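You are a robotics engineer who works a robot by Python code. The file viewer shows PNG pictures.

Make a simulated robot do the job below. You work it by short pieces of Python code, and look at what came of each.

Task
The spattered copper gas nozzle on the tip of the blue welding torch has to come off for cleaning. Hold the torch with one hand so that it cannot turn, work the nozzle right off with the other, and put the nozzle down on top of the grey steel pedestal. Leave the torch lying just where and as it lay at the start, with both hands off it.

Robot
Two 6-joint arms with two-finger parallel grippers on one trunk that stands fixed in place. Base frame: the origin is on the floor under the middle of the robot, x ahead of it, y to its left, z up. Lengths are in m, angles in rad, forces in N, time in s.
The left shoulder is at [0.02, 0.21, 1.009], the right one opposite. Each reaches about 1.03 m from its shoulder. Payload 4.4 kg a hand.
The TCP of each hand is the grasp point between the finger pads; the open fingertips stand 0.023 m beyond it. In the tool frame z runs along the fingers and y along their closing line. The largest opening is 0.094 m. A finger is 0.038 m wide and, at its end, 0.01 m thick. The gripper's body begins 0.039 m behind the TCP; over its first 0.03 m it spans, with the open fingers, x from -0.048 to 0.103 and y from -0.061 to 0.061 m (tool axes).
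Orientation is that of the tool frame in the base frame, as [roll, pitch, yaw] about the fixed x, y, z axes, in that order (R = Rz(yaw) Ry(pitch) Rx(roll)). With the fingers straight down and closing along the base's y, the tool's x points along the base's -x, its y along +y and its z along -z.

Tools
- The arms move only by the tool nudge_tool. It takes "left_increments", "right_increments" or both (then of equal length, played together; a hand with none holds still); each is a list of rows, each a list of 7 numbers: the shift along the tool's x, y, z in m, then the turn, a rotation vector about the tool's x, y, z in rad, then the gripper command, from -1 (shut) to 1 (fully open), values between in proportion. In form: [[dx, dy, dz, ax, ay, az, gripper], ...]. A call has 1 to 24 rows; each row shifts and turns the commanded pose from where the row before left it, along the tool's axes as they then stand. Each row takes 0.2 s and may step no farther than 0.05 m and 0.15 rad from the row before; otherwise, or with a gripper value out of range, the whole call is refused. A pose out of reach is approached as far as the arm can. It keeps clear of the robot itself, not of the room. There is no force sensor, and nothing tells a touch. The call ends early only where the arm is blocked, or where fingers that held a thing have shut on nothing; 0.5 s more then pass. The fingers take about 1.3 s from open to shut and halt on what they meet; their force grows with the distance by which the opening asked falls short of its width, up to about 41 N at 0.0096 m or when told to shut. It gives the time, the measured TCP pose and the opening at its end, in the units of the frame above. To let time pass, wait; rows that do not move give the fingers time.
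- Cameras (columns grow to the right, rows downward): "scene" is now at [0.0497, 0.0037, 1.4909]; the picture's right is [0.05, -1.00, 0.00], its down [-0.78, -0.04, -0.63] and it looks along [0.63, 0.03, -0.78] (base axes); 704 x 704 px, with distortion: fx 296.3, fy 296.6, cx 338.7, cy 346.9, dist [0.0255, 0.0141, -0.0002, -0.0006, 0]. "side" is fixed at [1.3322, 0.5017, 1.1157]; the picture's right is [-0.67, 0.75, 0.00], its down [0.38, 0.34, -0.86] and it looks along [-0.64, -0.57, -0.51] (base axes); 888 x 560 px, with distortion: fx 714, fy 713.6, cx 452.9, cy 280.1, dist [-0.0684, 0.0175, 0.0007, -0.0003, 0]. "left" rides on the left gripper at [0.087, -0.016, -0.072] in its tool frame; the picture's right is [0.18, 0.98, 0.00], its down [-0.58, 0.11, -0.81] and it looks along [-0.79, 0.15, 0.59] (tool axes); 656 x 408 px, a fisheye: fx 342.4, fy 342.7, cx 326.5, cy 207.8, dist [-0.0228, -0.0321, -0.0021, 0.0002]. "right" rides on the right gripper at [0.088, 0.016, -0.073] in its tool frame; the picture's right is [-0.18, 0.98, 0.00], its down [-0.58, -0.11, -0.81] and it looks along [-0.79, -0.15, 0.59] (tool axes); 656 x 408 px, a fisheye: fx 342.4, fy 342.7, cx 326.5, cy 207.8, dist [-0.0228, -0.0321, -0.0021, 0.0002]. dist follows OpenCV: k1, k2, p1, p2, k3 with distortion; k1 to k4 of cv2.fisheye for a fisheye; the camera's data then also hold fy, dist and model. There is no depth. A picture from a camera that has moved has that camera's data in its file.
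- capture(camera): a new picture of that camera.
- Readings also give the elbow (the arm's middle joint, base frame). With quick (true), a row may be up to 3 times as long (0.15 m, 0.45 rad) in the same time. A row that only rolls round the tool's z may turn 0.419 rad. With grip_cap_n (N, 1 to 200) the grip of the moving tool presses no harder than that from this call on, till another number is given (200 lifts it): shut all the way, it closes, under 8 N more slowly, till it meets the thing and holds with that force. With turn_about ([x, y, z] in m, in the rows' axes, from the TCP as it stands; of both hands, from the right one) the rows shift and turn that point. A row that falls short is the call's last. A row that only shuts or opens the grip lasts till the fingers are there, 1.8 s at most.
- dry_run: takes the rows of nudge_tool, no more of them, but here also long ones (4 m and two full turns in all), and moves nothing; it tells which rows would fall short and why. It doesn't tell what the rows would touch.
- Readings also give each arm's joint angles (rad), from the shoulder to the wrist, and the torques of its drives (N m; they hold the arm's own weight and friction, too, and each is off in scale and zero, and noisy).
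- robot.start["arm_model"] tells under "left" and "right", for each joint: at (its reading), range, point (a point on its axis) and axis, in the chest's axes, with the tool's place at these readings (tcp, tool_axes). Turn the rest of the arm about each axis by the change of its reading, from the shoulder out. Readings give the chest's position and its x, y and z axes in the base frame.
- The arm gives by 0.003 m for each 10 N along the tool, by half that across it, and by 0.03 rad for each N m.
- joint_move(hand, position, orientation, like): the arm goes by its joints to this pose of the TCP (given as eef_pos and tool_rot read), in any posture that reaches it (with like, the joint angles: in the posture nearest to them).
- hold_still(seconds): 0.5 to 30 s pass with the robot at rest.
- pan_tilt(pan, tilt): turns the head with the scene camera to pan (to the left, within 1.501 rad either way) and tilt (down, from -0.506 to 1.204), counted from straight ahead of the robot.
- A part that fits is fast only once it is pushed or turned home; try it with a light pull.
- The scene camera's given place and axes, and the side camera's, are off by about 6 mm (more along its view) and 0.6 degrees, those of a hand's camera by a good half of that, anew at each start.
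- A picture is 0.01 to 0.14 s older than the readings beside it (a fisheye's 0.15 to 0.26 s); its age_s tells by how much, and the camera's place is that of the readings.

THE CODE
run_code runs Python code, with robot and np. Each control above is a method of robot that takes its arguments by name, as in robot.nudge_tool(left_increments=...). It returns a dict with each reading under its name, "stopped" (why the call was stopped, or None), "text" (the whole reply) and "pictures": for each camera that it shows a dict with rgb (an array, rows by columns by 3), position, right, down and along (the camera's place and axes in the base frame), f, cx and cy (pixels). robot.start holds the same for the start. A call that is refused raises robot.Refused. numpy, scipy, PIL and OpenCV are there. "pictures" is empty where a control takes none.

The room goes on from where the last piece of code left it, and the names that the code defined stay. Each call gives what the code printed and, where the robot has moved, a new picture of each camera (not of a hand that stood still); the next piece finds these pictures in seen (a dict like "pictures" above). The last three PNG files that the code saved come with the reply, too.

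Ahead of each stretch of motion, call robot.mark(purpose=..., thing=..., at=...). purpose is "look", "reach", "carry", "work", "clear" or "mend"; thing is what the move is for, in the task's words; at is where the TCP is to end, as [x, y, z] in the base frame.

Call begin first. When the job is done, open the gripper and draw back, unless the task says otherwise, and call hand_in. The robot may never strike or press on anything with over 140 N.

Request:
begin()

```text
The code runs in /workdir/runs/start0.
clock: 0.0
left_eef_pos: [0.6721, 0.2947, 0.7798]
left_tool_rot: [-3.139, -0.001, 3.141]
left_grip_width: 0.0942
left_joint angles: [0.065, 0.909, 0.0, 1.686, -0.628, 0.618, 0.466]
left_joint torques: [-11.74, -34.09, 4.27, -12.09, -0.52, 0.29, -0.56]
left_elbow: [0.4136, 0.3171, 1.2393]
right_eef_pos: [0.7147, -0.2248, 0.7704]
right_tool_rot: [-3.141, 0.0, 3.141]
right_grip_width: 0.094
right_joint angles: [-0.035, 1.021, 0.0, 1.524, -0.567, 0.691, 0.492]
right_joint torques: [-14.4, -35.36, -1.49, -9.29, -0.79, -0.68, 0.05]
right_elbow: [0.4383, -0.2677, 1.2091]
chest position: [0.0009, -0.0004, 1.0085]
chest axes: [[1.0, 0.0, 0.0], [0.0, 1.0, 0.0], [0.0, 0.0, 1.0]]
head pan, tilt: [0.047, 0.89]
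at 0 s; pictures: scene, right, left, side
```

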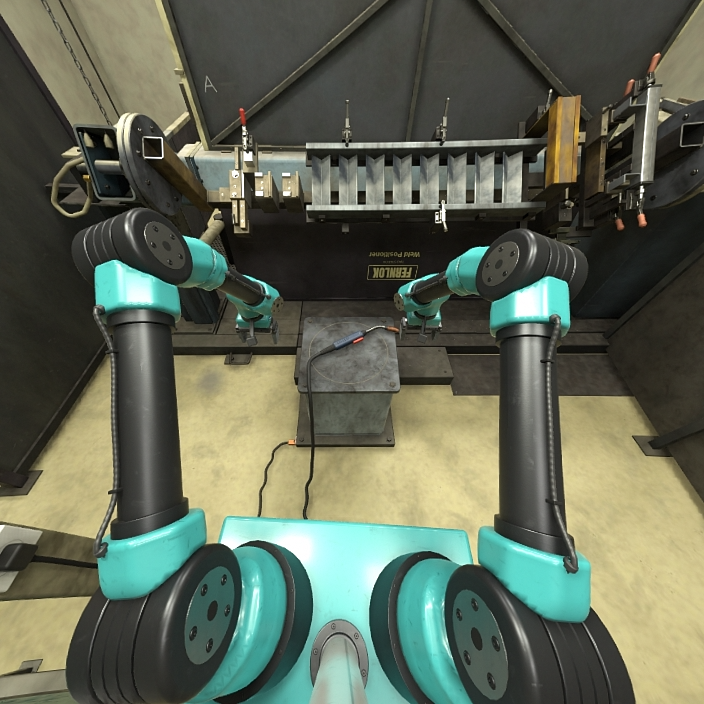

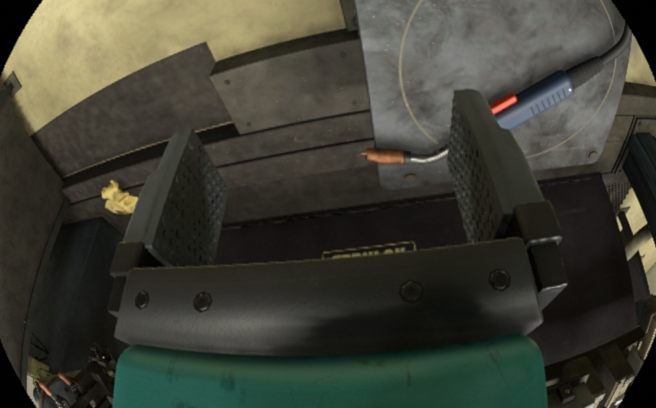

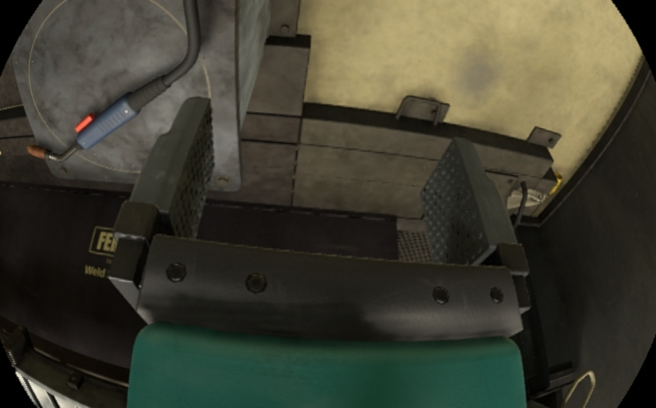

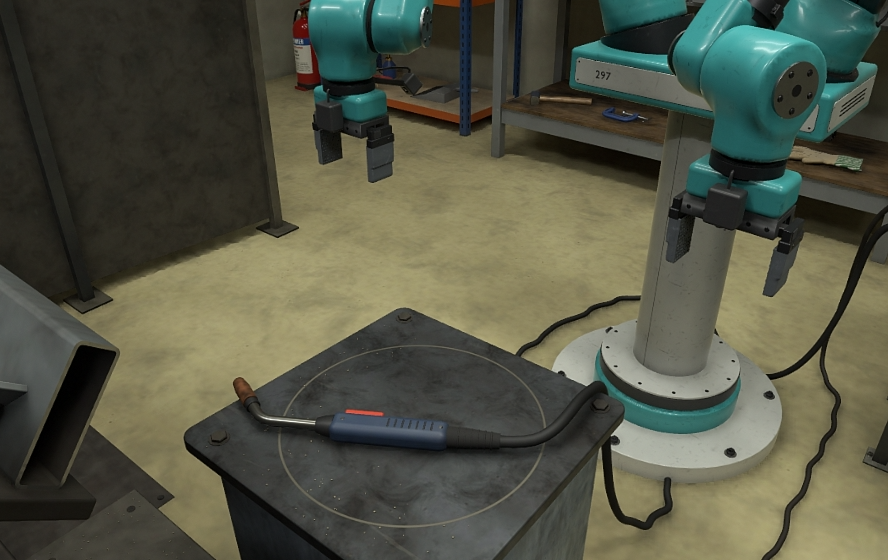

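```python
import cv2, json
from PIL import Image
S=robot.start
print(S.keys())
for k,v in S.items():
    if k not in('pictures','text'): print(k,v)
for c,p in S['pictures'].items():
    print(c,{k:(v if k!='rgb' else v.shape) for k,v in p.items()})
def crop(p,x0,y0,x1,y1,s,name,grid=None):
    im=Image.fromarray(p['rgb']).crop((x0,y0,x1,y1)).resize((int((x1-x0)*s),int((y1-y0)*s)),Image.BICUBIC)
    im.save(name)
P=S['pictures']
crop(P['scene'],285,300,415,430,8,'a.png')
crop(P['side'],200,340,520,480,4,'b.png')
crop(P['right'],340,20,656,200,4,'c.png')
```

```text
dict_keys(['stopped', 'text', 'clock', 'left_eef_pos', 'left_tool_rot', 'left_grip_width', 'left_joint angles', 'left_joint torques', 'left_elbow', 'right_eef_pos', 'right_tool_rot', 'right_grip_width', 'right_joint angles', 'right_joint torques', 'right_elbow', 'chest position', 'chest axes', 'head pan, tilt', 'pictures', 'arm_model'])
stopped None
clock 0.0
left_eef_pos [0.6721, 0.2947, 0.7798]
left_tool_rot [-3.139, -0.001, 3.141]
left_grip_width 0.0942
left_joint angles [0.065, 0.909, 0.0, 1.686, -0.628, 0.618, 0.466]
left_joint torques [-11.74, -34.09, 4.27, -12.09, -0.52, 0.29, -0.56]
left_elbow [0.4136, 0.3171, 1.2393]
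right_eef_pos [0.7147, -0.2248, 0.7704]
right_tool_rot [-3.141, 0.0, 3.141]
right_grip_width 0.094
right_joint angles [-0.035, 1.021, 0.0, 1.524, -0.567, 0.691, 0.492]
right_joint torques [-14.4, -35.36, -1.49, -9.29, -0.79, -0.68, 0.05]
right_elbow [0.4383, -0.2677, 1.2091]
chest position [0.0009, -0.0004, 1.0085]
chest axes [[1.0, 0.0, 0.0], [0.0, 1.0, 0.0], [0.0, 0.0, 1.0]]
head pan, tilt [0.047, 0.89]
arm_model {'left': {'at': [0.06405, 0.91019, 0.0, 1.68669, -0.62867, 0.61837, 0.46653], 'range': [[-2.25147, 2.25147], [-1.46608, 2.05949], [0.0, 0.0], [0.03491, 2.56563], [-2.86234, 2.86234], [-2.00713, 2.00713], [-3.00197, 3.00197]], 'point': [[0.02, 0.1484, -0.1677], [0.02, 0.2096, 0.0], [0.1305, 0.2458, 0.0784], [0.4136, 0.3206, 0.2305], [0.5099, 0.299, 0.1531], [0.6719, 0.296, -0.0522], [0.6719, 0.2959, -0.1222]], 'axis': [[0.0, 0.3429, 0.9394], [-0.064, 0.9374, -0.3422], [0.0, 0.0, 0.0], [-0.064, 0.9374, -0.3422], [-0.5172, 0.2621, 0.8148], [0.4501, 0.893, -0.0016], [0.0006, 0.0014, 1.0]], 'slides': [False, False, False, False, False, False, False], 'tcp': [0.6718, 0.2958, -0.2292], 'tool_axes': [[-1.0, 0.0004, 0.0006], [0.0004, 1.0, -0.0014], [-0.0006, -0.0014, -1.0]]}, 'right': {'at': [-0.03421, 1.02154, 0.0, 1.52297, -0.56741, 0.6915, 0.49271], 'range': [[-2.25147, 2.25147], [-1.46608, 2.05949], [0.0, 0.0], [0.03491, 2.56563], [-2.86234, 2.86234], [-2.00713, 2.00713], [-3.00197, 3.00197]], 'point': [[0.02, -0.1484, -0.1677], [0.02, -0.2096, 0.0], [0.1396, -0.2309, 0.0702], [0.44, -0.2678, 0.2014], [0.5405, -0.2389, 0.1321], [0.7154, -0.2251, -0.0619], [0.7154, -0.2251, -0.1319]], 'axis': [[0.0, 0.3429, -0.9394], [-0.0342, 0.9388, 0.3427], [0.0, 0.0, 0.0], [-0.0342, 0.9388, 0.3427], [0.5618, 0.3017, -0.7703], [-0.4731, 0.881, 0.0], [0.0001, 0.0, -1.0]], 'slides':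 [False, False, False, False, False, False, False], 'tcp': [0.7154, -0.2251, -0.2389], 'tool_axes': [[-1.0, -0.0001, -0.0001], [-0.0001, 1.0, 0.0], [0.0001, 0.0, -1.0]]}}
scene {'position': array([0.0497, 0.0037, 1.4909]), 'right': array([ 0.047 , -0.9989,  0.    ]), 'down': array([-0.7762, -0.0365, -0.6294]), 'along': array([ 0.6287,  0.0296, -0.7771]), 'f': 296.3, 'cx': 338.7, 'cy': 346.9, 'fy': 296.6, 'dist': array([ 0.0255,  0.0141, -0.0002, -0.0006,  0.    ]), 'model': 'radial', 'age_s': 0.025, 'rgb': (704, 704, 3)}
right {'position': array([ 0.6286, -0.2079,  0.8423]), 'right': array([0.1854, 0.9826, 0.0011]), 'down': array([ 0.5808, -0.1105,  0.8065]), 'along': array([ 0.7927, -0.149 , -0.5913]), 'f': 342.4, 'cx': 326.5, 'cy': 207.8, 'fy': 342.7, 'dist': array([-0.0228, -0.0321, -0.0021,  0.0002]), 'model': 'fisheye', 'age_s': 0.199, 'rgb': (408, 656, 3)}
left {'position': array([0.5855, 0.2793, 0.8516]), 'right': array([-0.1845,  0.9829, -0.0011]), 'down': array([0.5809, 0.1099, 0.8065]), 'along': array([ 0.7928,  0.1482, -0.5912]), 'f': 342.4, 'cx': 326.5, 'cy': 207.8, 'fy': 342.7, 'dist': array([-0.0228, -0.0321, -0.0021,  0.0002]), 'model': 'fisheye', 'age_s': 0.179, 'rgb': (408, 656, 3)}
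side {'position': array([1.3322, 0.5017, 1.1157]), 'right': array([-0.665 ,  0.7469,  0.    ]), 'down': array([ 0.3791,  0.3375, -0.8616]), 'along': array([-0.6435, -0.5729, -0.5076]), 'f': 714.0, 'cx': 452.9, 'cy': 280.1, 'fy': 713.6, 'dist': array([-0.0684,  0.0175,  0.0007, -0.0003,  0.    ]), 'model': 'radial', 'age_s': 0.068, 'rgb': (560, 888, 3)}
at 0 s; pictures: a.png, b.png, c.png
```

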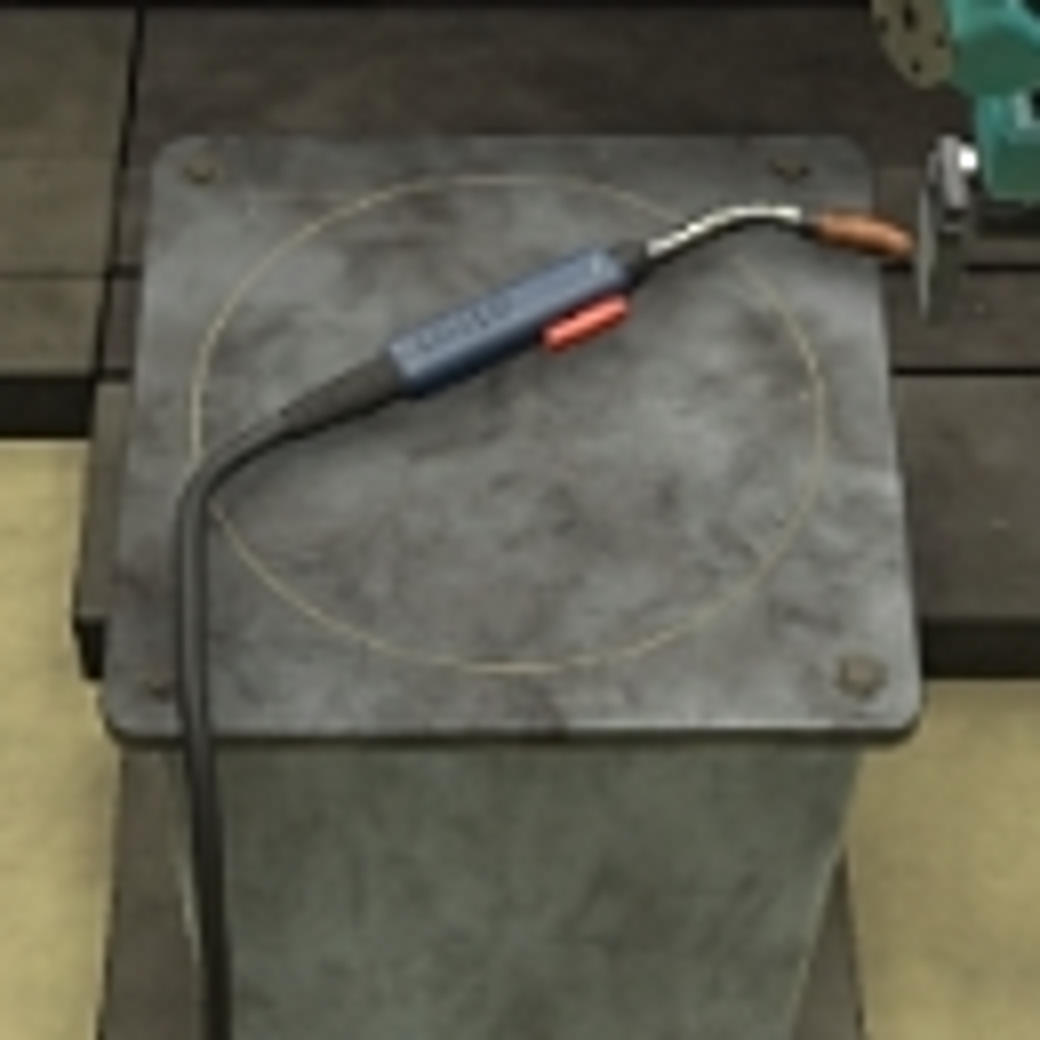

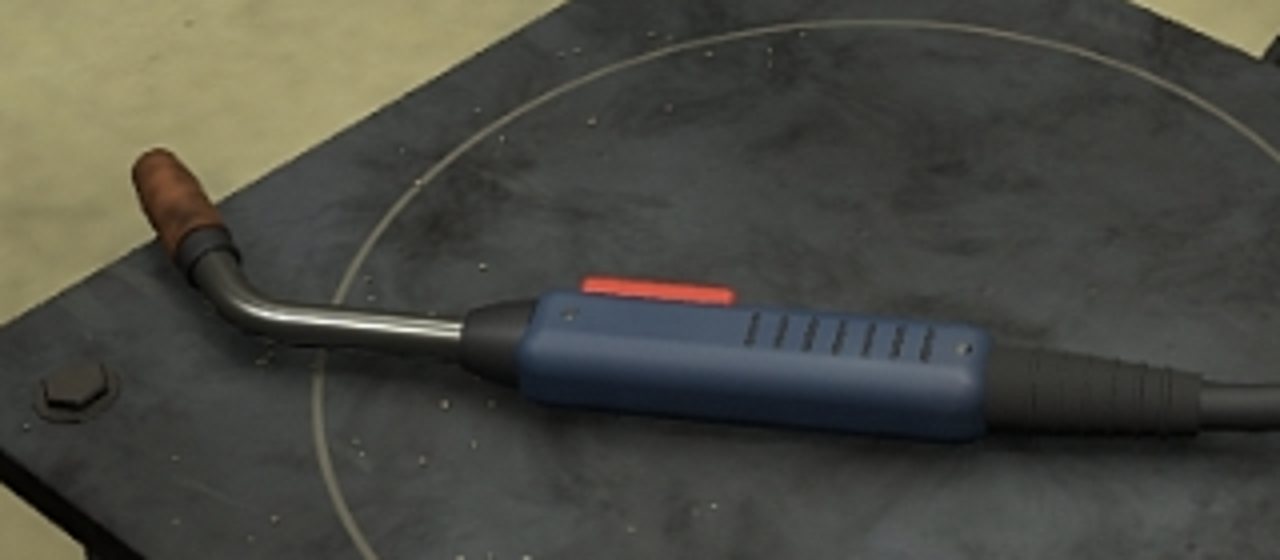

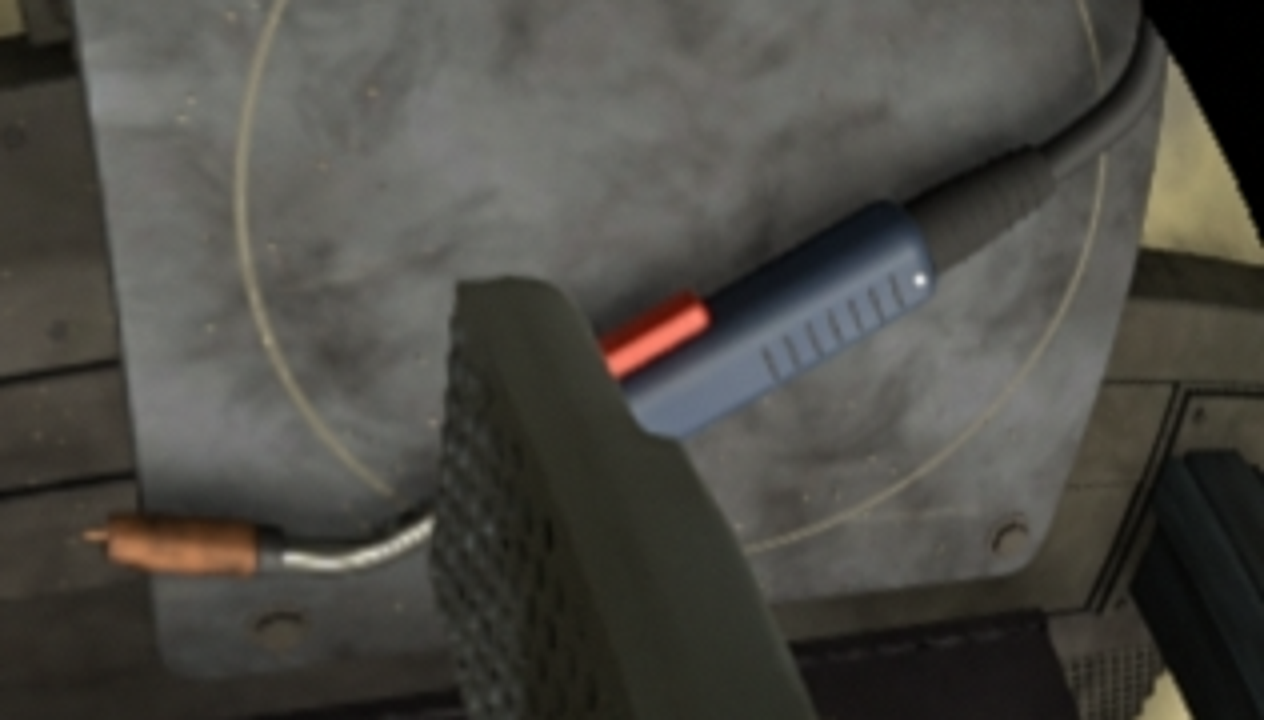

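```python
from PIL import ImageDraw
def crop(p,x0,y0,x1,y1,s,name,step=10,pts=None,gam=1.0):
    a=p['rgb']
    if gam!=1.0: a=(255*(a/255.)**gam).astype(np.uint8)
    im=Image.fromarray(a).crop((x0,y0,x1,y1)).resize((int((x1-x0)*s),int((y1-y0)*s)),Image.BICUBIC)
    d=ImageDraw.Draw(im)
    if step:
        for x in range((x0//step+1)*step,x1,step):
            X=(x-x0+.5)*s; d.line([(X,0),(X,8)],fill=(255,255,0)); d.text((X+2,8),str(x),fill=(255,255,0))
        for y in range((y0//step+1)*step,y1,step):
            Y=(y-y0+.5)*s; d.line([(0,Y),(8,Y)],fill=(255,255,0)); d.text((10,Y-5),str(y),fill=(255,255,0))
    if pts is not None:
        for u,v in pts:
            X=(u-x0+.5)*s;Y=(v-y0+.5)*s
            d.line([(X-4,Y),(X+4,Y)],fill=(0,255,0));d.line([(X,Y-4),(X,Y+4)],fill=(0,255,0))
    im.save(name)
crop(P['left'],0,60,260,220,5,'a.png',20,gam=.8)
crop(P['side'],170,290,650,560,3,'b.png',20,gam=.7)
crop(P['right'],345,125,465,200,10,'c.png',10)
```

```text
at 0 s; pictures: a.png, b.png, c.png
```

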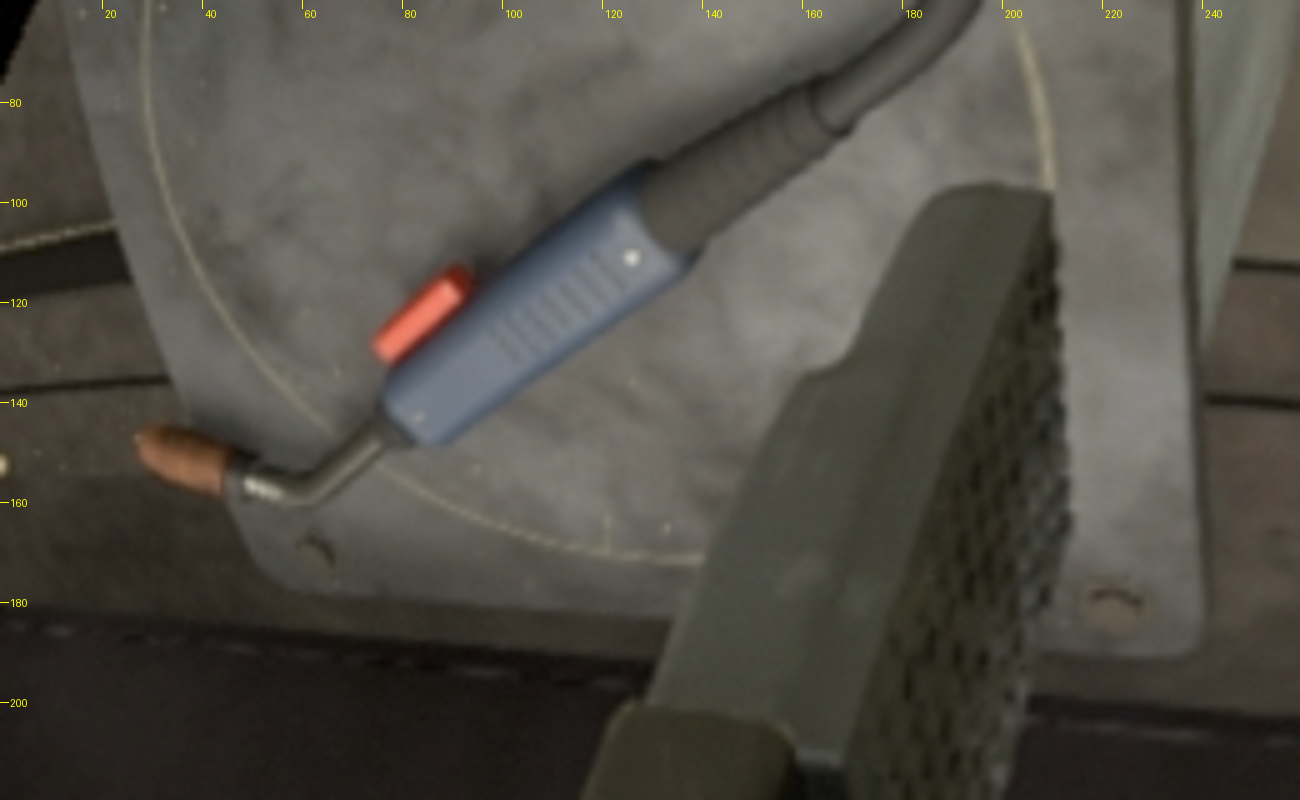

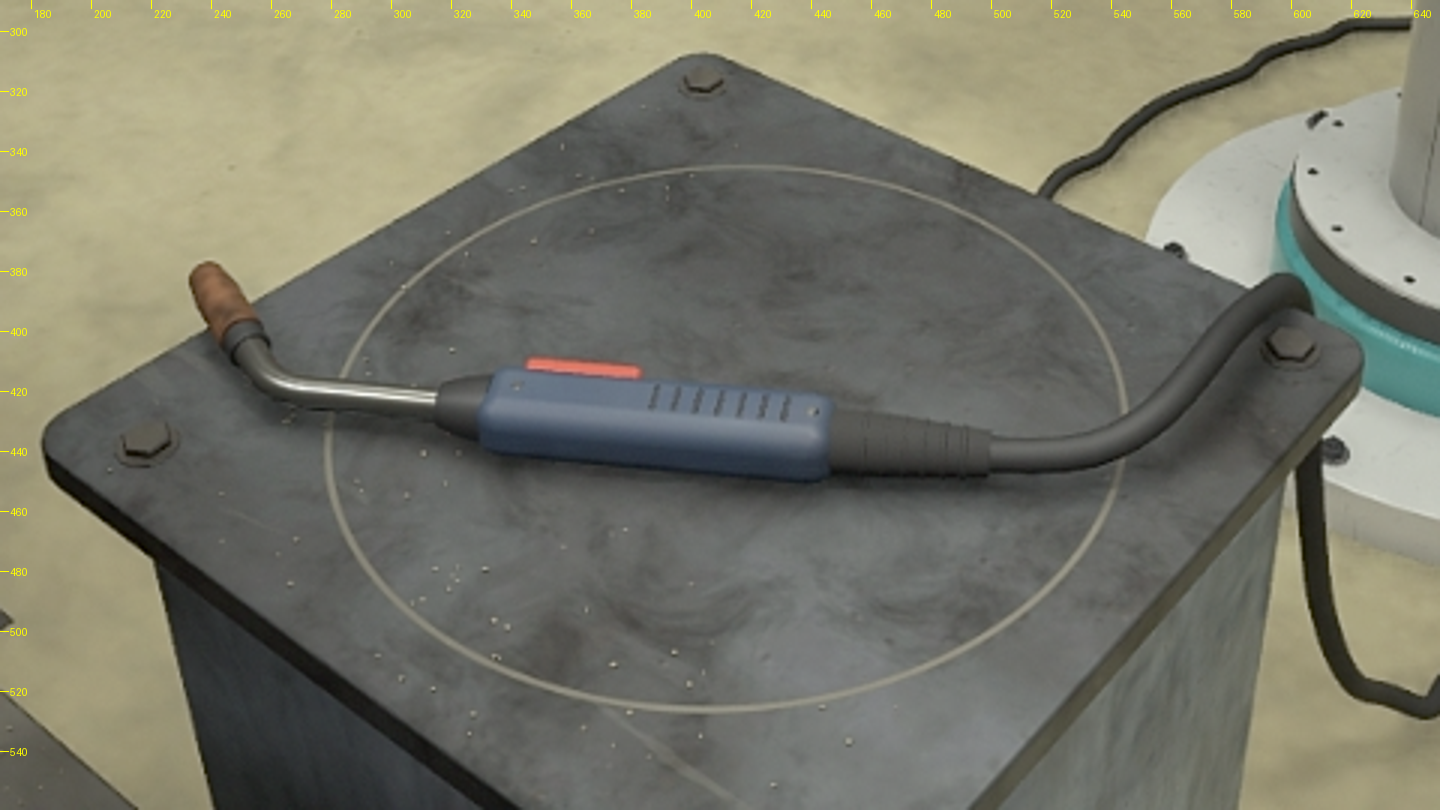

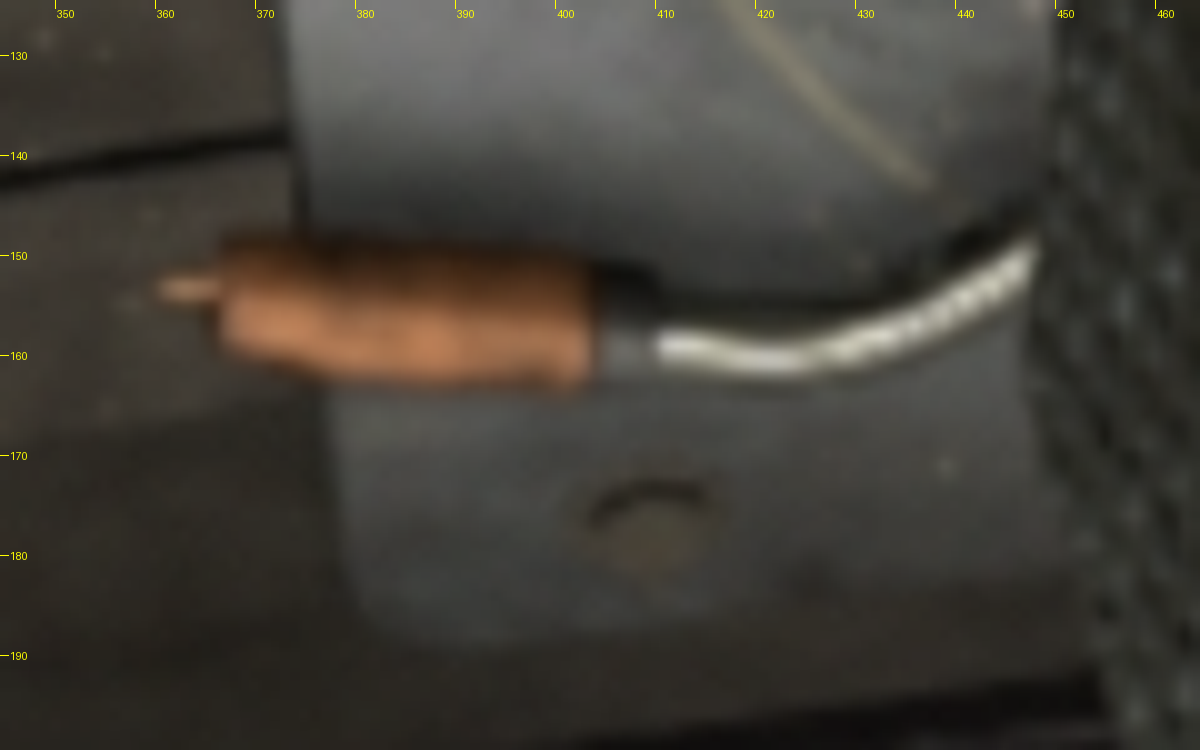

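```python
from scipy.spatial.transform import Rotation as Rot, Slerp
from scipy.optimize import least_squares
np.set_printoptions(precision=4,suppress=True,linewidth=160)
def Kof(p): return np.array([[p['f'],0,p['cx']],[0,p['fy'],p['cy']],[0,0,1.]])
def Rc(p): 
    M=np.array([p['right'],p['down'],p['along']]).T
    U,_,Vt=np.linalg.svd(M); return U@Vt
def ray(p,uv):
    a=np.array(uv,float).reshape(1,1,2)
    if p['model']=='fisheye': n=cv2.fisheye.undistortPoints(a,Kof(p),np.array(p['dist']))
    else: n=cv2.undistortPoints(a,Kof(p),np.array(p['dist']))
    d=Rc(p)@np.array([*n.ravel(),1.]); return np.array(p['position']),d/np.linalg.norm(d)
def proj(p,X):
    X=np.atleast_2d(X); c=(X-p['position'])@Rc(p)
    if p['model']=='fisheye':
        r=np.hypot(c[:,0],c[:,1]); th=np.arctan2(r,c[:,2]); k=p['dist']
        td=th*(1+k[0]*th**2+k[1]*th**4+k[2]*th**6+k[3]*th**8)
        return np.c_[p['f']*td*c[:,0]/r+p['cx'],p['fy']*td*c[:,1]/r+p['cy']]
    return cv2.projectPoints(c,np.zeros(3),np.zeros(3),Kof(p),np.array(p['dist']))[0].reshape(-1,2)
def tri(obs):
    A=np.zeros((3,3));b=np.zeros(3)
    for p,uv in obs:
        o,d=ray(p,uv);M=np.eye(3)-np.outer(d,d);A+=M;b+=M@o
    X=np.linalg.solve(A,b)
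    return X,[ (proj(p,X)[0]-uv).round(1).tolist() for p,uv in obs]
def onz(p,uv,z):
    o,d=ray(p,uv); return o+d*(z-o[2])/d[2]
sc=lambda X,Y:(285+X/8-.5,300+Y/8-.5)
sd=lambda X,Y:(170+X/3-.5,290+Y/3-.5)
sd4=lambda X,Y:(200+X/4-.5,340+Y/4-.5)
lf=lambda X,Y:(X/5-.5,60+Y/5-.5)
rt=lambda X,Y:(340+X/4-.5,20+Y/4-.5)
rt10=lambda X,Y:(345+X/10-.5,125+Y/10-.5)
OBS={
'boltFR':{'scene':sc(791,167),'side':sd(146,435),'left':lf(314,553),'right':rt10(655,533)},
'boltFL':{'scene':sc(203,169),'left':lf(1115,612),'right':rt(1013,539)},
'boltNR':{'scene':sc(859,673),'side':sd(703,77)},
'boltNL':{'scene':sc(162,681),'side':sd(1291,342)},
'screwB':{'side':sd4(964,348),'left':lf(632,257),'right':rt(920,279)},
'screwF':{'side':sd4(570,314),'left':lf(419,417),'scene':sc(597,268)},
'nozTip':{'side':sd4(153,165),'left':lf(143,440),'right':rt10(218,292),'scene':sc(912,243)},
'nozBase':{'side':sd4(203,250),'left':lf(228,471),'right':rt10(592,322),'scene':sc(820,226)},
'trigB':{'side':sd4(735,295),'left':lf(455,285),'right':rt(705,312),'scene':sc(546,340)},
'trigF':{'side':sd4(584,284),'left':lf(380,352),'scene':sc(626,305)},
'relief':{'side':sd4(1200,404),'left':lf(830,103),'right':rt(1045,168)},
'neck0':{'side':sd4(463,340),'left':lf(378,428),'scene':sc(648,254)},
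}
for k,o in OBS.items():
    print(k,*tri([(P[c],uv) for c,uv in o.items()]),list(o))
# bundle adjust with priors
def adj(p,x):
    q=dict(p);R=Rot.from_rotvec(x[3:]).as_matrix()@Rc(p)
    q['position']=np.array(p['position'])+x[:3];q['right'],q['down'],q['along']=R.T;return q
cams=['scene','side','left','right'];sig={'scene':(.005,.008),'side':(.005,.008),'left':(.0025,.005),'right':(.0025,.005)}
names=list(OBS)
X0=np.array([tri([(P[c],uv) for c,uv in OBS[k].items()])[0] for k in names])
def res(x):
    r=[];Q={}
    for i,c in enumerate(cams):
        d=x[6*i:6*i+6];Q[c]=adj(P[c],d);r+=list(d[:3]/sig[c][0])+list(d[3:]/sig[c][1])
    X=x[24:].reshape(-1,3)
    for k,Xi in zip(names,X):
        for c,uv in OBS[k].items(): r+=list((proj(Q[c],Xi)[0]-uv)/(0.6 if k[:4] in('bolt','scre') else 1.2))
    r+=list((X[:4,2]-X[:4,2].mean())/.0005)
    return np.array(r)
sol=least_squares(res,np.r_[np.zeros(24),X0.ravel()])
print(sol.cost,sol.x[:24].reshape(4,6))
PT=dict(zip(names,sol.x[24:].reshape(-1,3)))
for k in PT: print(k,PT[k])
ADJ={c:sol.x[6*i:6*i+6] for i,c in enumerate(cams)}
Q={c:adj(P[c],ADJ[c]) for c in cams}
```

```text
boltFR [ 1.0299 -0.1566  0.4992] [[-0.4, -1.6], [2.4, 0.9], [-0.6, -0.7], [-2.4, -2.1]] ['scene', 'side', 'left', 'right']
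boltFL [1.0049 0.1864 0.5067] [[-0.9, -1.6], [-2.2, -2.4], [-0.6, -2.1]] ['scene', 'left', 'right']
boltNR [ 0.6808 -0.178   0.4971] [[0.6, -0.4], [1.7, 0.9]] ['scene', 'side']
boltNL [0.6587 0.1641 0.497 ] [[0.3, -0.1], [0.9, 0.2]] ['scene', 'side']
screwB [0.8569 0.0622 0.5295] [[2.2, 0.6], [-0.8, 0.4], [-1.0, 0.7]] ['side', 'left', 'right']
screwF [ 0.9233 -0.0441  0.522 ] [[0.8, 1.8], [-1.5, -2.9], [-0.2, -1.3]] ['side', 'left', 'scene']
nozTip [ 0.9584 -0.2188  0.5104] [[1.4, 0.2], [0.0, -0.3], [-3.0, -1.1], [-0.6, -0.9]] ['side', 'left', 'right', 'scene']
nozBase [ 0.9716 -0.1685  0.5107] [[2.3, -0.2], [0.4, -0.9], [-3.5, -1.4], [-0.5, -1.4]] ['side', 'left', 'right', 'scene']
trigB [ 0.8769 -0.0164  0.5159] [[2.6, 1.6], [-1.6, -1.3], [-2.3, -1.8], [-0.4, -1.5]] ['side', 'left', 'right', 'scene']
trigF [ 0.9048 -0.0604  0.5127] [[0.6, 1.8], [-1.4, -2.7], [-0.2, -1.2]] ['side', 'left', 'scene']
relief [0.8156 0.1222 0.516 ] [[3.4, 0.1], [-1.1, 0.3], [-1.5, 0.9]] ['side', 'left', 'right']
neck0 [ 0.9434 -0.0742  0.5099] [[0.2, -0.2], [0.3, -2.1], [0.1, -0.8]] ['side', 'left', 'scene']
6.846123469059118 [[ 0.001   0.0008  0.0019  0.0038 -0.0056  0.0001]
 [-0.0004  0.0005  0.0002 -0.0014 -0.0014 -0.0058]
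 [-0.0012 -0.0006  0.0004 -0.0032  0.0006  0.0023]
 [ 0.0011  0.0003 -0.0009 -0.0024  0.0011 -0.0025]]
boltFR [ 1.0294 -0.155   0.5035]
boltFL [1.0125 0.1885 0.5039]
boltNR [ 0.6842 -0.1711  0.5037]
boltNL [0.665  0.1702 0.5036]
screwB [0.8559 0.0617 0.5293]
screwF [ 0.9235 -0.0395  0.5284]
nozTip [ 0.9573 -0.2162  0.5138]
nozBase [ 0.9715 -0.1661  0.514 ]
trigB [ 0.8774 -0.0155  0.5189]
trigF [ 0.9048 -0.0554  0.5193]
relief [0.8153 0.1216 0.5152]
neck0 [ 0.9432 -0.07    0.5147]
at 0 s; pictures: none, as the robot has not moved
```

```python
AM=S['arm_model'];CH=np.array(S['chest position'])
def fk(hand,q,full=False):
    m=AM[hand];R=np.eye(3);t=np.zeros(3);pts=[]
    for i in range(7):
        a=np.array(m['axis'][i]);p=np.array(m['point'][i]);pts.append(R@p+t+CH)
        if np.linalg.norm(a)<.5: continue
        Ri=Rot.from_rotvec(a/np.linalg.norm(a)*(q[i]-m['at'][i])).as_matrix()
        t=R@(p-Ri@p)+t;R=R@Ri
    T=R@np.array(m['tcp'])+t+CH;RR=R@np.array(m['tool_axes']).T
    return (T,RR,np.array(pts)) if full else (T,RR)
IDX=[0,1,3,4,5,6]
def ik(hand,p,R,q0):
    rg=np.array(AM[hand]['range'])[IDX]
    def f(x):
        q=np.zeros(7);q[IDX]=x;T,RR=fk(hand,q)
        return np.r_[T-p,.2*Rot.from_matrix(R.T@RR).as_rotvec()]
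    s=least_squares(f,np.clip(np.array(q0)[IDX],rg[:,0]+1e-4,rg[:,1]-1e-4),bounds=(rg[:,0],rg[:,1]))
    q=np.zeros(7);q[IDX]=s.x;return q,np.linalg.norm(s.fun)
for e in [0.035,.1,.2,.3,.4,.5,.6,.7,.8,1.0]:
    q=np.array(AM['left']['at']);q[3]=e;_,_,pts=fk('left',q,True);print(e,np.linalg.norm(pts[5]-pts[1]))
crop(P['side'],640,130,830,310,6,'a.png',20,gam=.7)
crop(P['side'],290,60,420,200,7,'b.png',20,gam=.7)
crop(P['scene'],215,265,305,355,10,'c.png',20,gam=.7)
```

```text
0.035 0.8430889019574462
0.1 0.8463352639626011
0.2 0.849611287494333
0.3 0.8507972703550273
0.4 0.8498901078903143
0.5 0.8468921747906698
0.6 0.8418113220672573
0.7 0.8346608672195323
0.8 0.8254595781544066
1.0 0.8010066893511318
at 0 s; pictures: a.png, b.png, c.png
```

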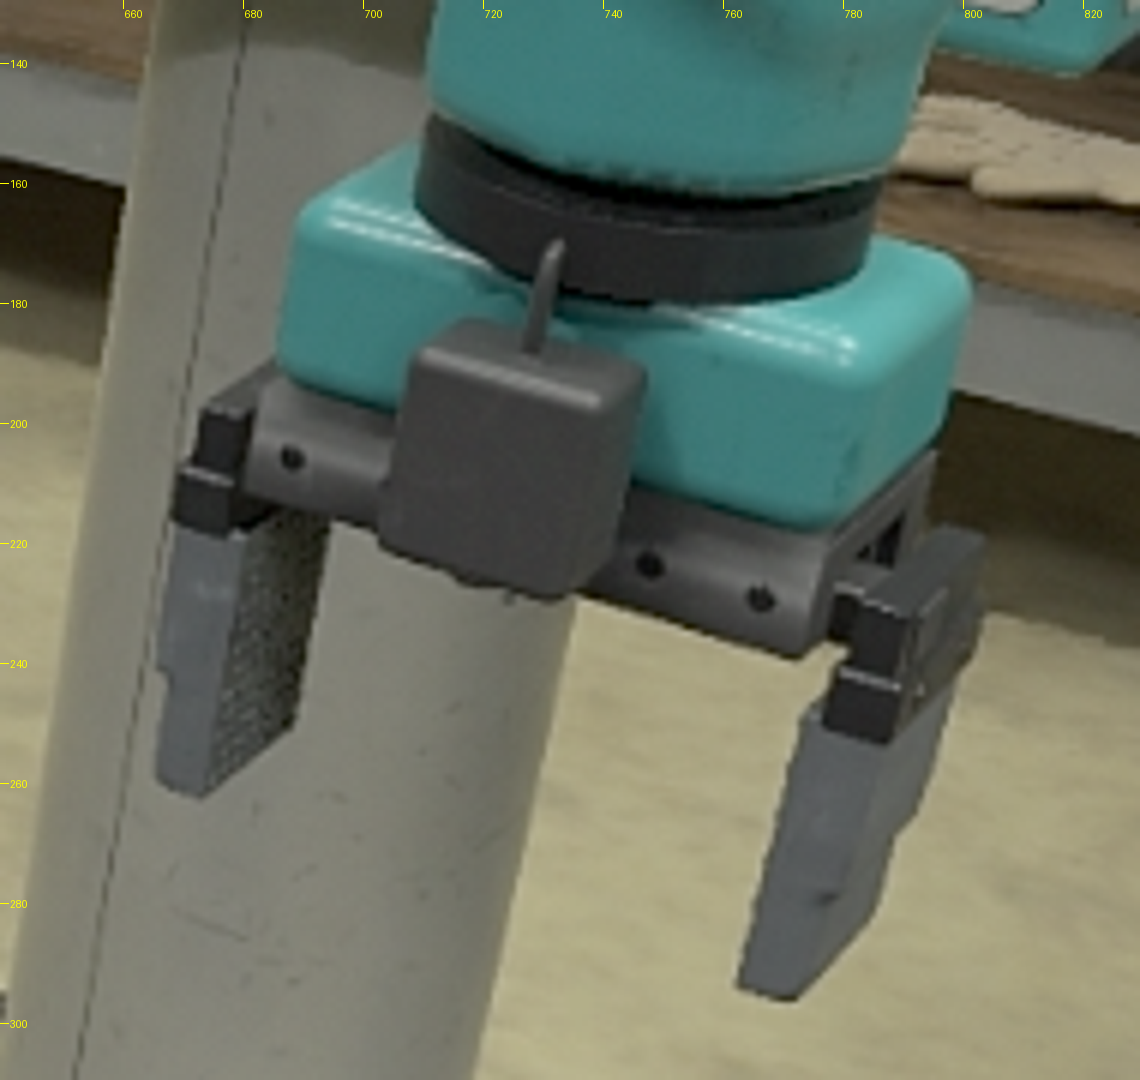

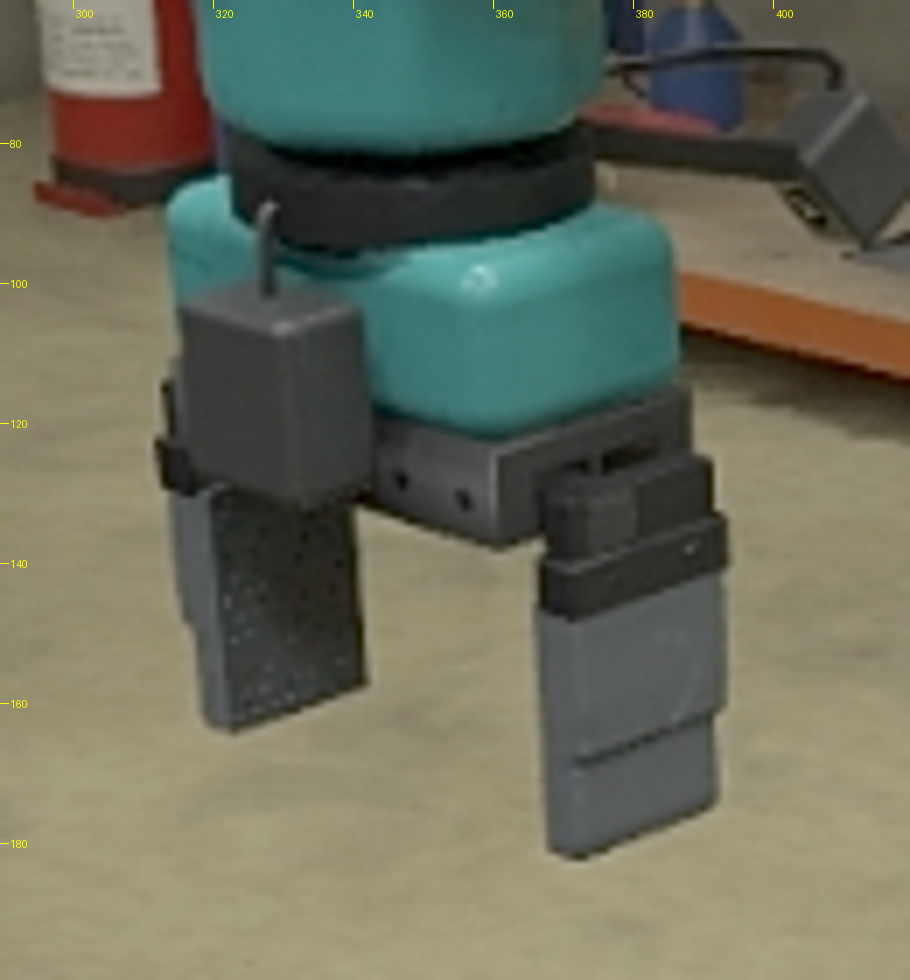

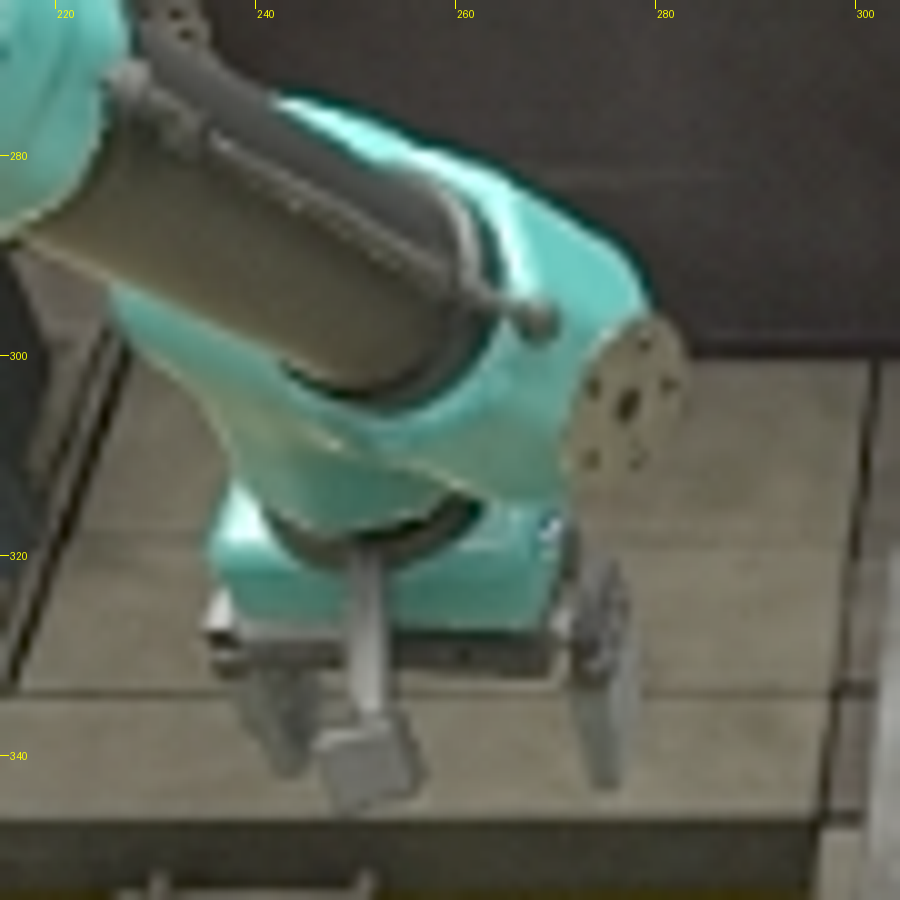

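```python
nrm=lambda v:np.array(v,float)/np.linalg.norm(v)
Z=np.array([0,0,1.])
h=PT['neck0']-PT['relief'];h[2]=0;h=nrm(h);lat=np.cross(h,Z)  # lat: toward trigger side
O=PT['screwB'].copy();O[2]=.5145
print('h',h,np.degrees(np.arctan2(h[1],h[0])),'lat',lat)
for k in PT: d=PT[k]-O;print(k,np.array([d@h,d@lat,d[2]]))
# ring on the top plate -> plate height
ringpts={'side':[sd(328,430),sd(750,167),sd(1124,425),sd(700,709),sd(404,287),sd(497,657),sd(1020,620),sd(1020,244)],
 'scene':[sc(505,177),sc(196,420),sc(824,420),sc(510,670)],
 'left':[lf(146,60),lf(250,355),lf(610,553),lf(1045,140)],
 'right':[rt(241,190),rt(330,440),rt(1103,190),rt(880,500)]}
def rr(x):
    return [np.linalg.norm(onz(Q[c],uv,x[2])[:2]-x[:2])-x[3] for c in ringpts for uv in ringpts[c]]
s=least_squares(rr,[.85,0,.5,.17]);print(s.x,np.round(s.fun,4))
def tp(a,b,c): return O+a*h+b*lat+c*Z
box=[tp(a,b,c) for a in(-.012,.134) for b in(-.018,.018) for c in(-.015,.015)]
crop(P['side'],300,390,510,470,6,'a.png',20,proj(Q['side'],box),.7)
crop(P['left'],60,80,170,160,10,'b.png',20,proj(Q['left'],box),.7)
crop(P['right'],480,50,610,140,9,'c.png',20,proj(Q['right'],box),.7)
SHL=CH+np.array(AM['left']['point'][1]);SHR=CH+np.array(AM['right']['point'][1])
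def graspL(a,t,r,clear=.003,top=.4995):
    t=np.radians(t);r=np.radians(r)
    z=-Z*np.cos(t)+h*np.sin(t);x=h*np.cos(t)+Z*np.sin(t);y=np.cross(z,x)
    R=np.array([x,y,z]).T
    p=tp(a,0,0);p[2]=top+clear+.023*np.cos(t)+.019*np.sin(t)
    Rr=Rot.from_rotvec(h*r).as_matrix()
    p=O+Rr@(p-O);return p,Rr@R
for a in(0.005,.015,.025):
  for t in(25,30,35,40):
    print(a,t,[round(np.linalg.norm(p-.177*R[:,2]-SHL),4) for r in(0,3,6,10,15) for p,R in[graspL(a,t,r)]])
```

```text
h [ 0.5553 -0.8317  0.    ] -56.26915161186971 lat [-0.8317 -0.5553  0.    ]
boltFR [ 0.2766 -0.0239 -0.011 ]
boltFL [-0.0184 -0.2006 -0.0106]
boltNR [ 0.0983  0.2721 -0.0108]
boltNL [-0.1962  0.0986 -0.0109]
screwB [0.     0.     0.0148]
screwF [0.1217 0.0001 0.0139]
nozTip [ 0.2874  0.07   -0.0007]
nozBase [ 0.2537  0.0304 -0.0005]
trigB [0.0762 0.025  0.0044]
trigF [0.1246 0.0244 0.0048]
relief [-0.0724  0.0006  0.0007]
neck0 [0.158  0.0006 0.0002]
[0.8484 0.0066 0.5003 0.1678] [ 0.0002 -0.0021 -0.0009 -0.0006  0.0001 -0.0042  0.0025 -0.0008  0.0006 -0.0016  0.0018  0.0005 -0.0025  0.0011 -0.0012  0.0004  0.002   0.0011  0.0027
  0.0007]
0.005 25 [np.float64(0.8616), np.float64(0.8551), np.float64(0.8489), np.float64(0.841), np.float64(0.8319)]
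0.005 30 [np.float64(0.8559), np.float64(0.8496), np.float64(0.8436), np.float64(0.836), np.float64(0.8272)]
0.005 35 [np.float64(0.8514), np.float64(0.8454), np.float64(0.8396), np.float64(0.8323), np.float64(0.8239)]
0.005 40 [np.float64(0.8481), np.float64(0.8424), np.float64(0.8369), np.float64(0.83), np.float64(0.8221)]
0.015 25 [np.float64(0.8676), np.float64(0.8612), np.float64(0.855), np.float64(0.8472), np.float64(0.8382)]
0.015 30 [np.float64(0.8618), np.float64(0.8556), np.float64(0.8496), np.float64(0.842), np.float64(0.8333)]
0.015 35 [np.float64(0.8572), np.float64(0.8512), np.float64(0.8455), np.float64(0.8382), np.float64(0.8299)]
0.015 40 [np.float64(0.8538), np.float64(0.8481), np.float64(0.8427), np.float64(0.8358), np.float64(0.8279)]
0.025 25 [np.float64(0.8737), np.float64(0.8673), np.float64(0.8612), np.float64(0.8534), np.float64(0.8445)]
0.025 30 [np.float64(0.8678), np.float64(0.8616), np.float64(0.8557), np.float64(0.8481), np.float64(0.8395)]
0.025 35 [np.float64(0.8631), np.float64(0.8571), np.float64(0.8514), np.float64(0.8442), np.float64(0.8359)]
0.025 40 [np.float64(0.8595), np.float64(0.8539), np.float64(0.8485), np.float64(0.8417), np.float64(0.8338)]
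at 0 s; pictures: a.png, b.png, c.png
```

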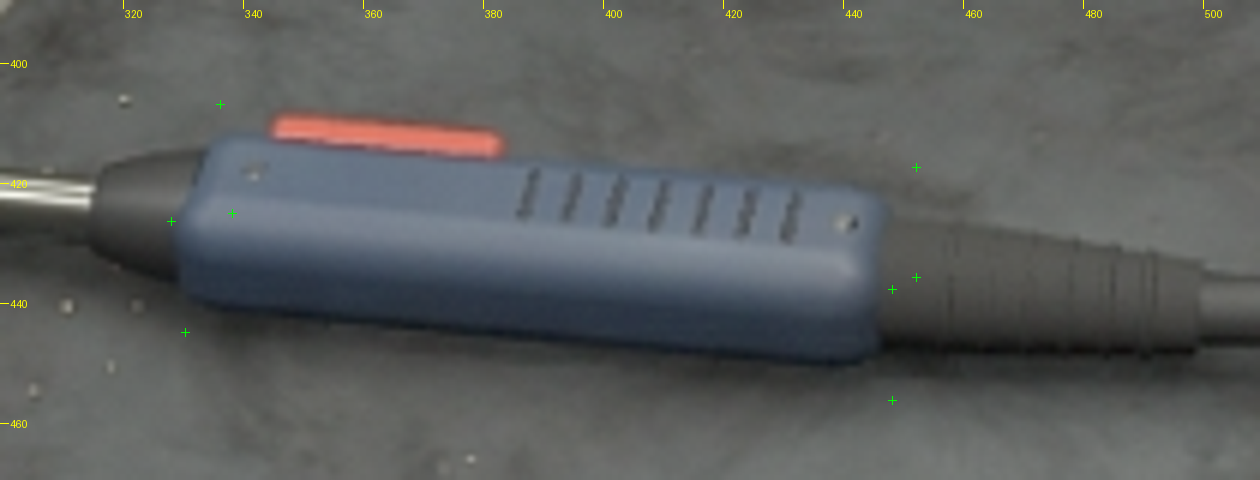

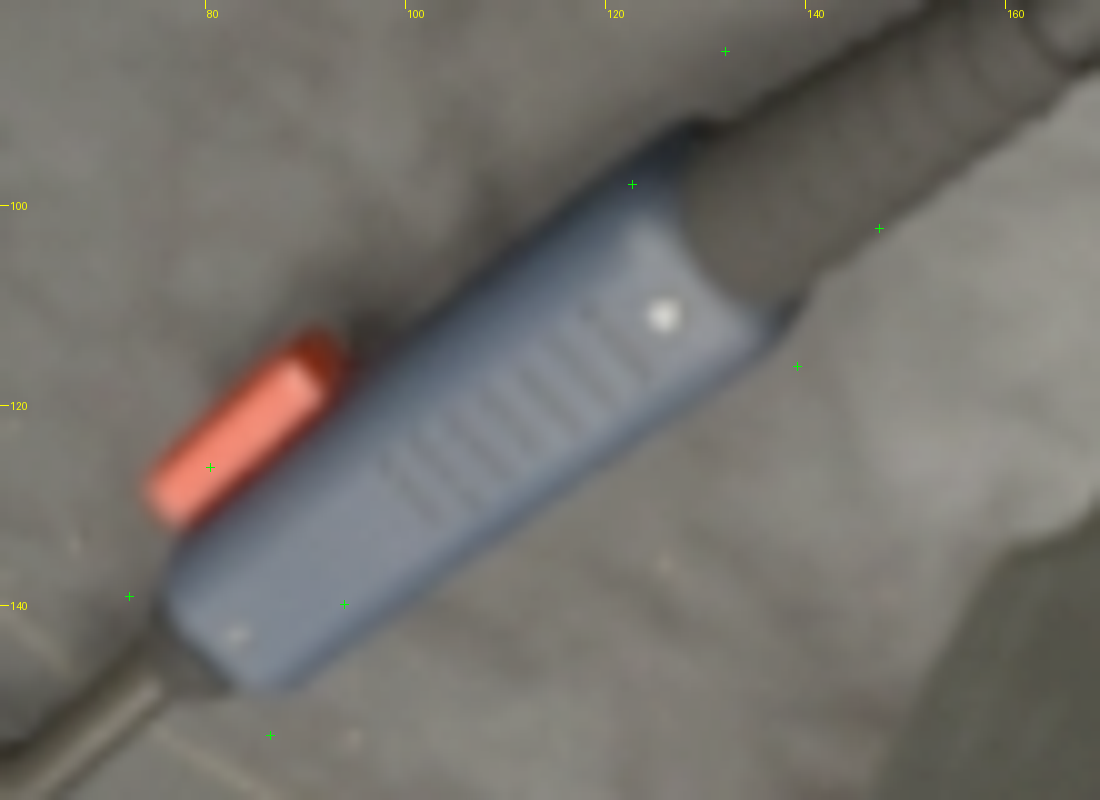

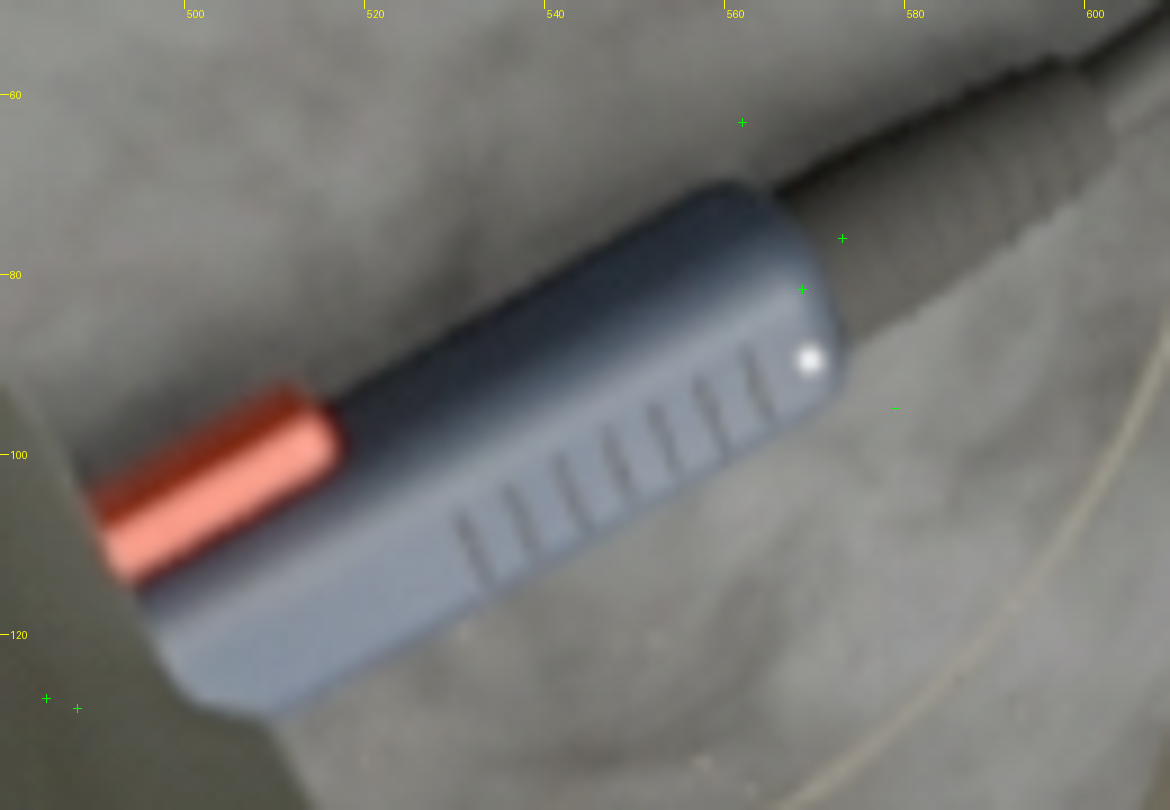

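```python
def RM(rpy): return Rot.from_euler('xyz',rpy).as_matrix()
def rv(v): return Rot.from_rotvec(v).as_matrix()
def pose(r,hand): return np.array(r[hand+'_eef_pos']),RM(r[hand+'_tool_rot'])
CMD={k:pose(S,k) for k in('left','right')}
GR={'left':1.,'right':1.}
g_of=lambda w:float(np.clip(2*w/.094-1,-1,1))
def rows_of(start,poses,grips):
    p,R=start;out=[]
    if np.isscalar(grips): grips=[grips]*len(poses)
    for (p2,R2),g in zip(poses,grips):
        out.append([*map(float,R.T@(p2-p)),*map(float,Rot.from_matrix(R.T@R2).as_rotvec()),float(g)]);p,R=p2,R2
    return out
def lerp(A,B,s,sr=None):
    if sr is None: sr=s
    return A[0]+(B[0]-A[0])*s, A[1]@rv(Rot.from_matrix(A[1].T@B[1]).as_rotvec()*sr)
def chk(rows):
    r=np.array(rows);return len(r),np.linalg.norm(r[:,:3],axis=1).max().round(4),np.linalg.norm(r[:,3:6],axis=1).max().round(4)
for a,t,r in[(.015,36,6),(.015,36,4),(.01,36,3),(.02,35,8),(.025,35,10),(.005,38,0)]:
    G=graspL(a,t,r,.005)
    pre=(G[0]-.08*G[1][:,2],G[1])
    d=robot.dry_run(left_increments=rows_of(CMD['left'],[lerp(CMD['left'],pre,.5),pre,G],.3))
    print(a,t,r,np.linalg.norm(G[0]-.177*G[1][:,2]-SHL),ik('left',*G,[0,1.7,0,.6,0,0,-1.5]));print(d['text'])
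```

```text
0.015 36 6 0.8438698148541063 (array([ 0.1305,  1.8044,  0.    ,  0.4861, -2.7307, -0.4945, -1.5494]), np.float64(6.702137397942789e-11))
every row is in reach
0.015 36 4 0.847684562278506 (array([ 0.135 ,  1.8667,  0.    ,  0.3285, -2.7829, -0.6124, -1.4698]), np.float64(9.380450550492277e-10))
left hand would fall short: row 3 (row 3: the arm is stretched; short by 0.007 m and 0.0 rad; another posture of the arm reaches the last pose)
0.01 36 3 0.8467160453669833 (array([ 0.1412,  1.8376,  0.    ,  0.3928, -2.7592, -0.5954, -1.4919]), np.float64(2.8257098680858265e-09))
left hand would fall short: row 3 (row 3: the arm is stretched; short by 0.006 m and 0.0 rad; another posture of the arm reaches the last pose)
0.02 35 8 0.8437840482314924 (array([ 0.1205,  1.8121,  0.    ,  0.4666, -2.7858, -0.475 , -1.5097]), np.float64(3.7180544250884814e-10))
every row is in reach
0.025 35 10 0.8431936080414794 (array([ 0.1123,  1.8109,  0.    ,  0.4794, -2.7875, -0.4333, -1.5227]), np.float64(3.196832900769664e-10))
every row is in reach
0.005 38 0 0.8484806197245489 (array([ 0.156 ,  1.8634,  0.    ,  0.3382, -2.705 , -0.6659, -1.511 ]), np.float64(3.2032148562756953e-09))
left hand would fall short: row 3 (row 3: the arm is stretched; short by 0.009 m and 0.0 rad; another posture of the arm reaches the last pose)
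at 0 s; pictures: scene, side
```

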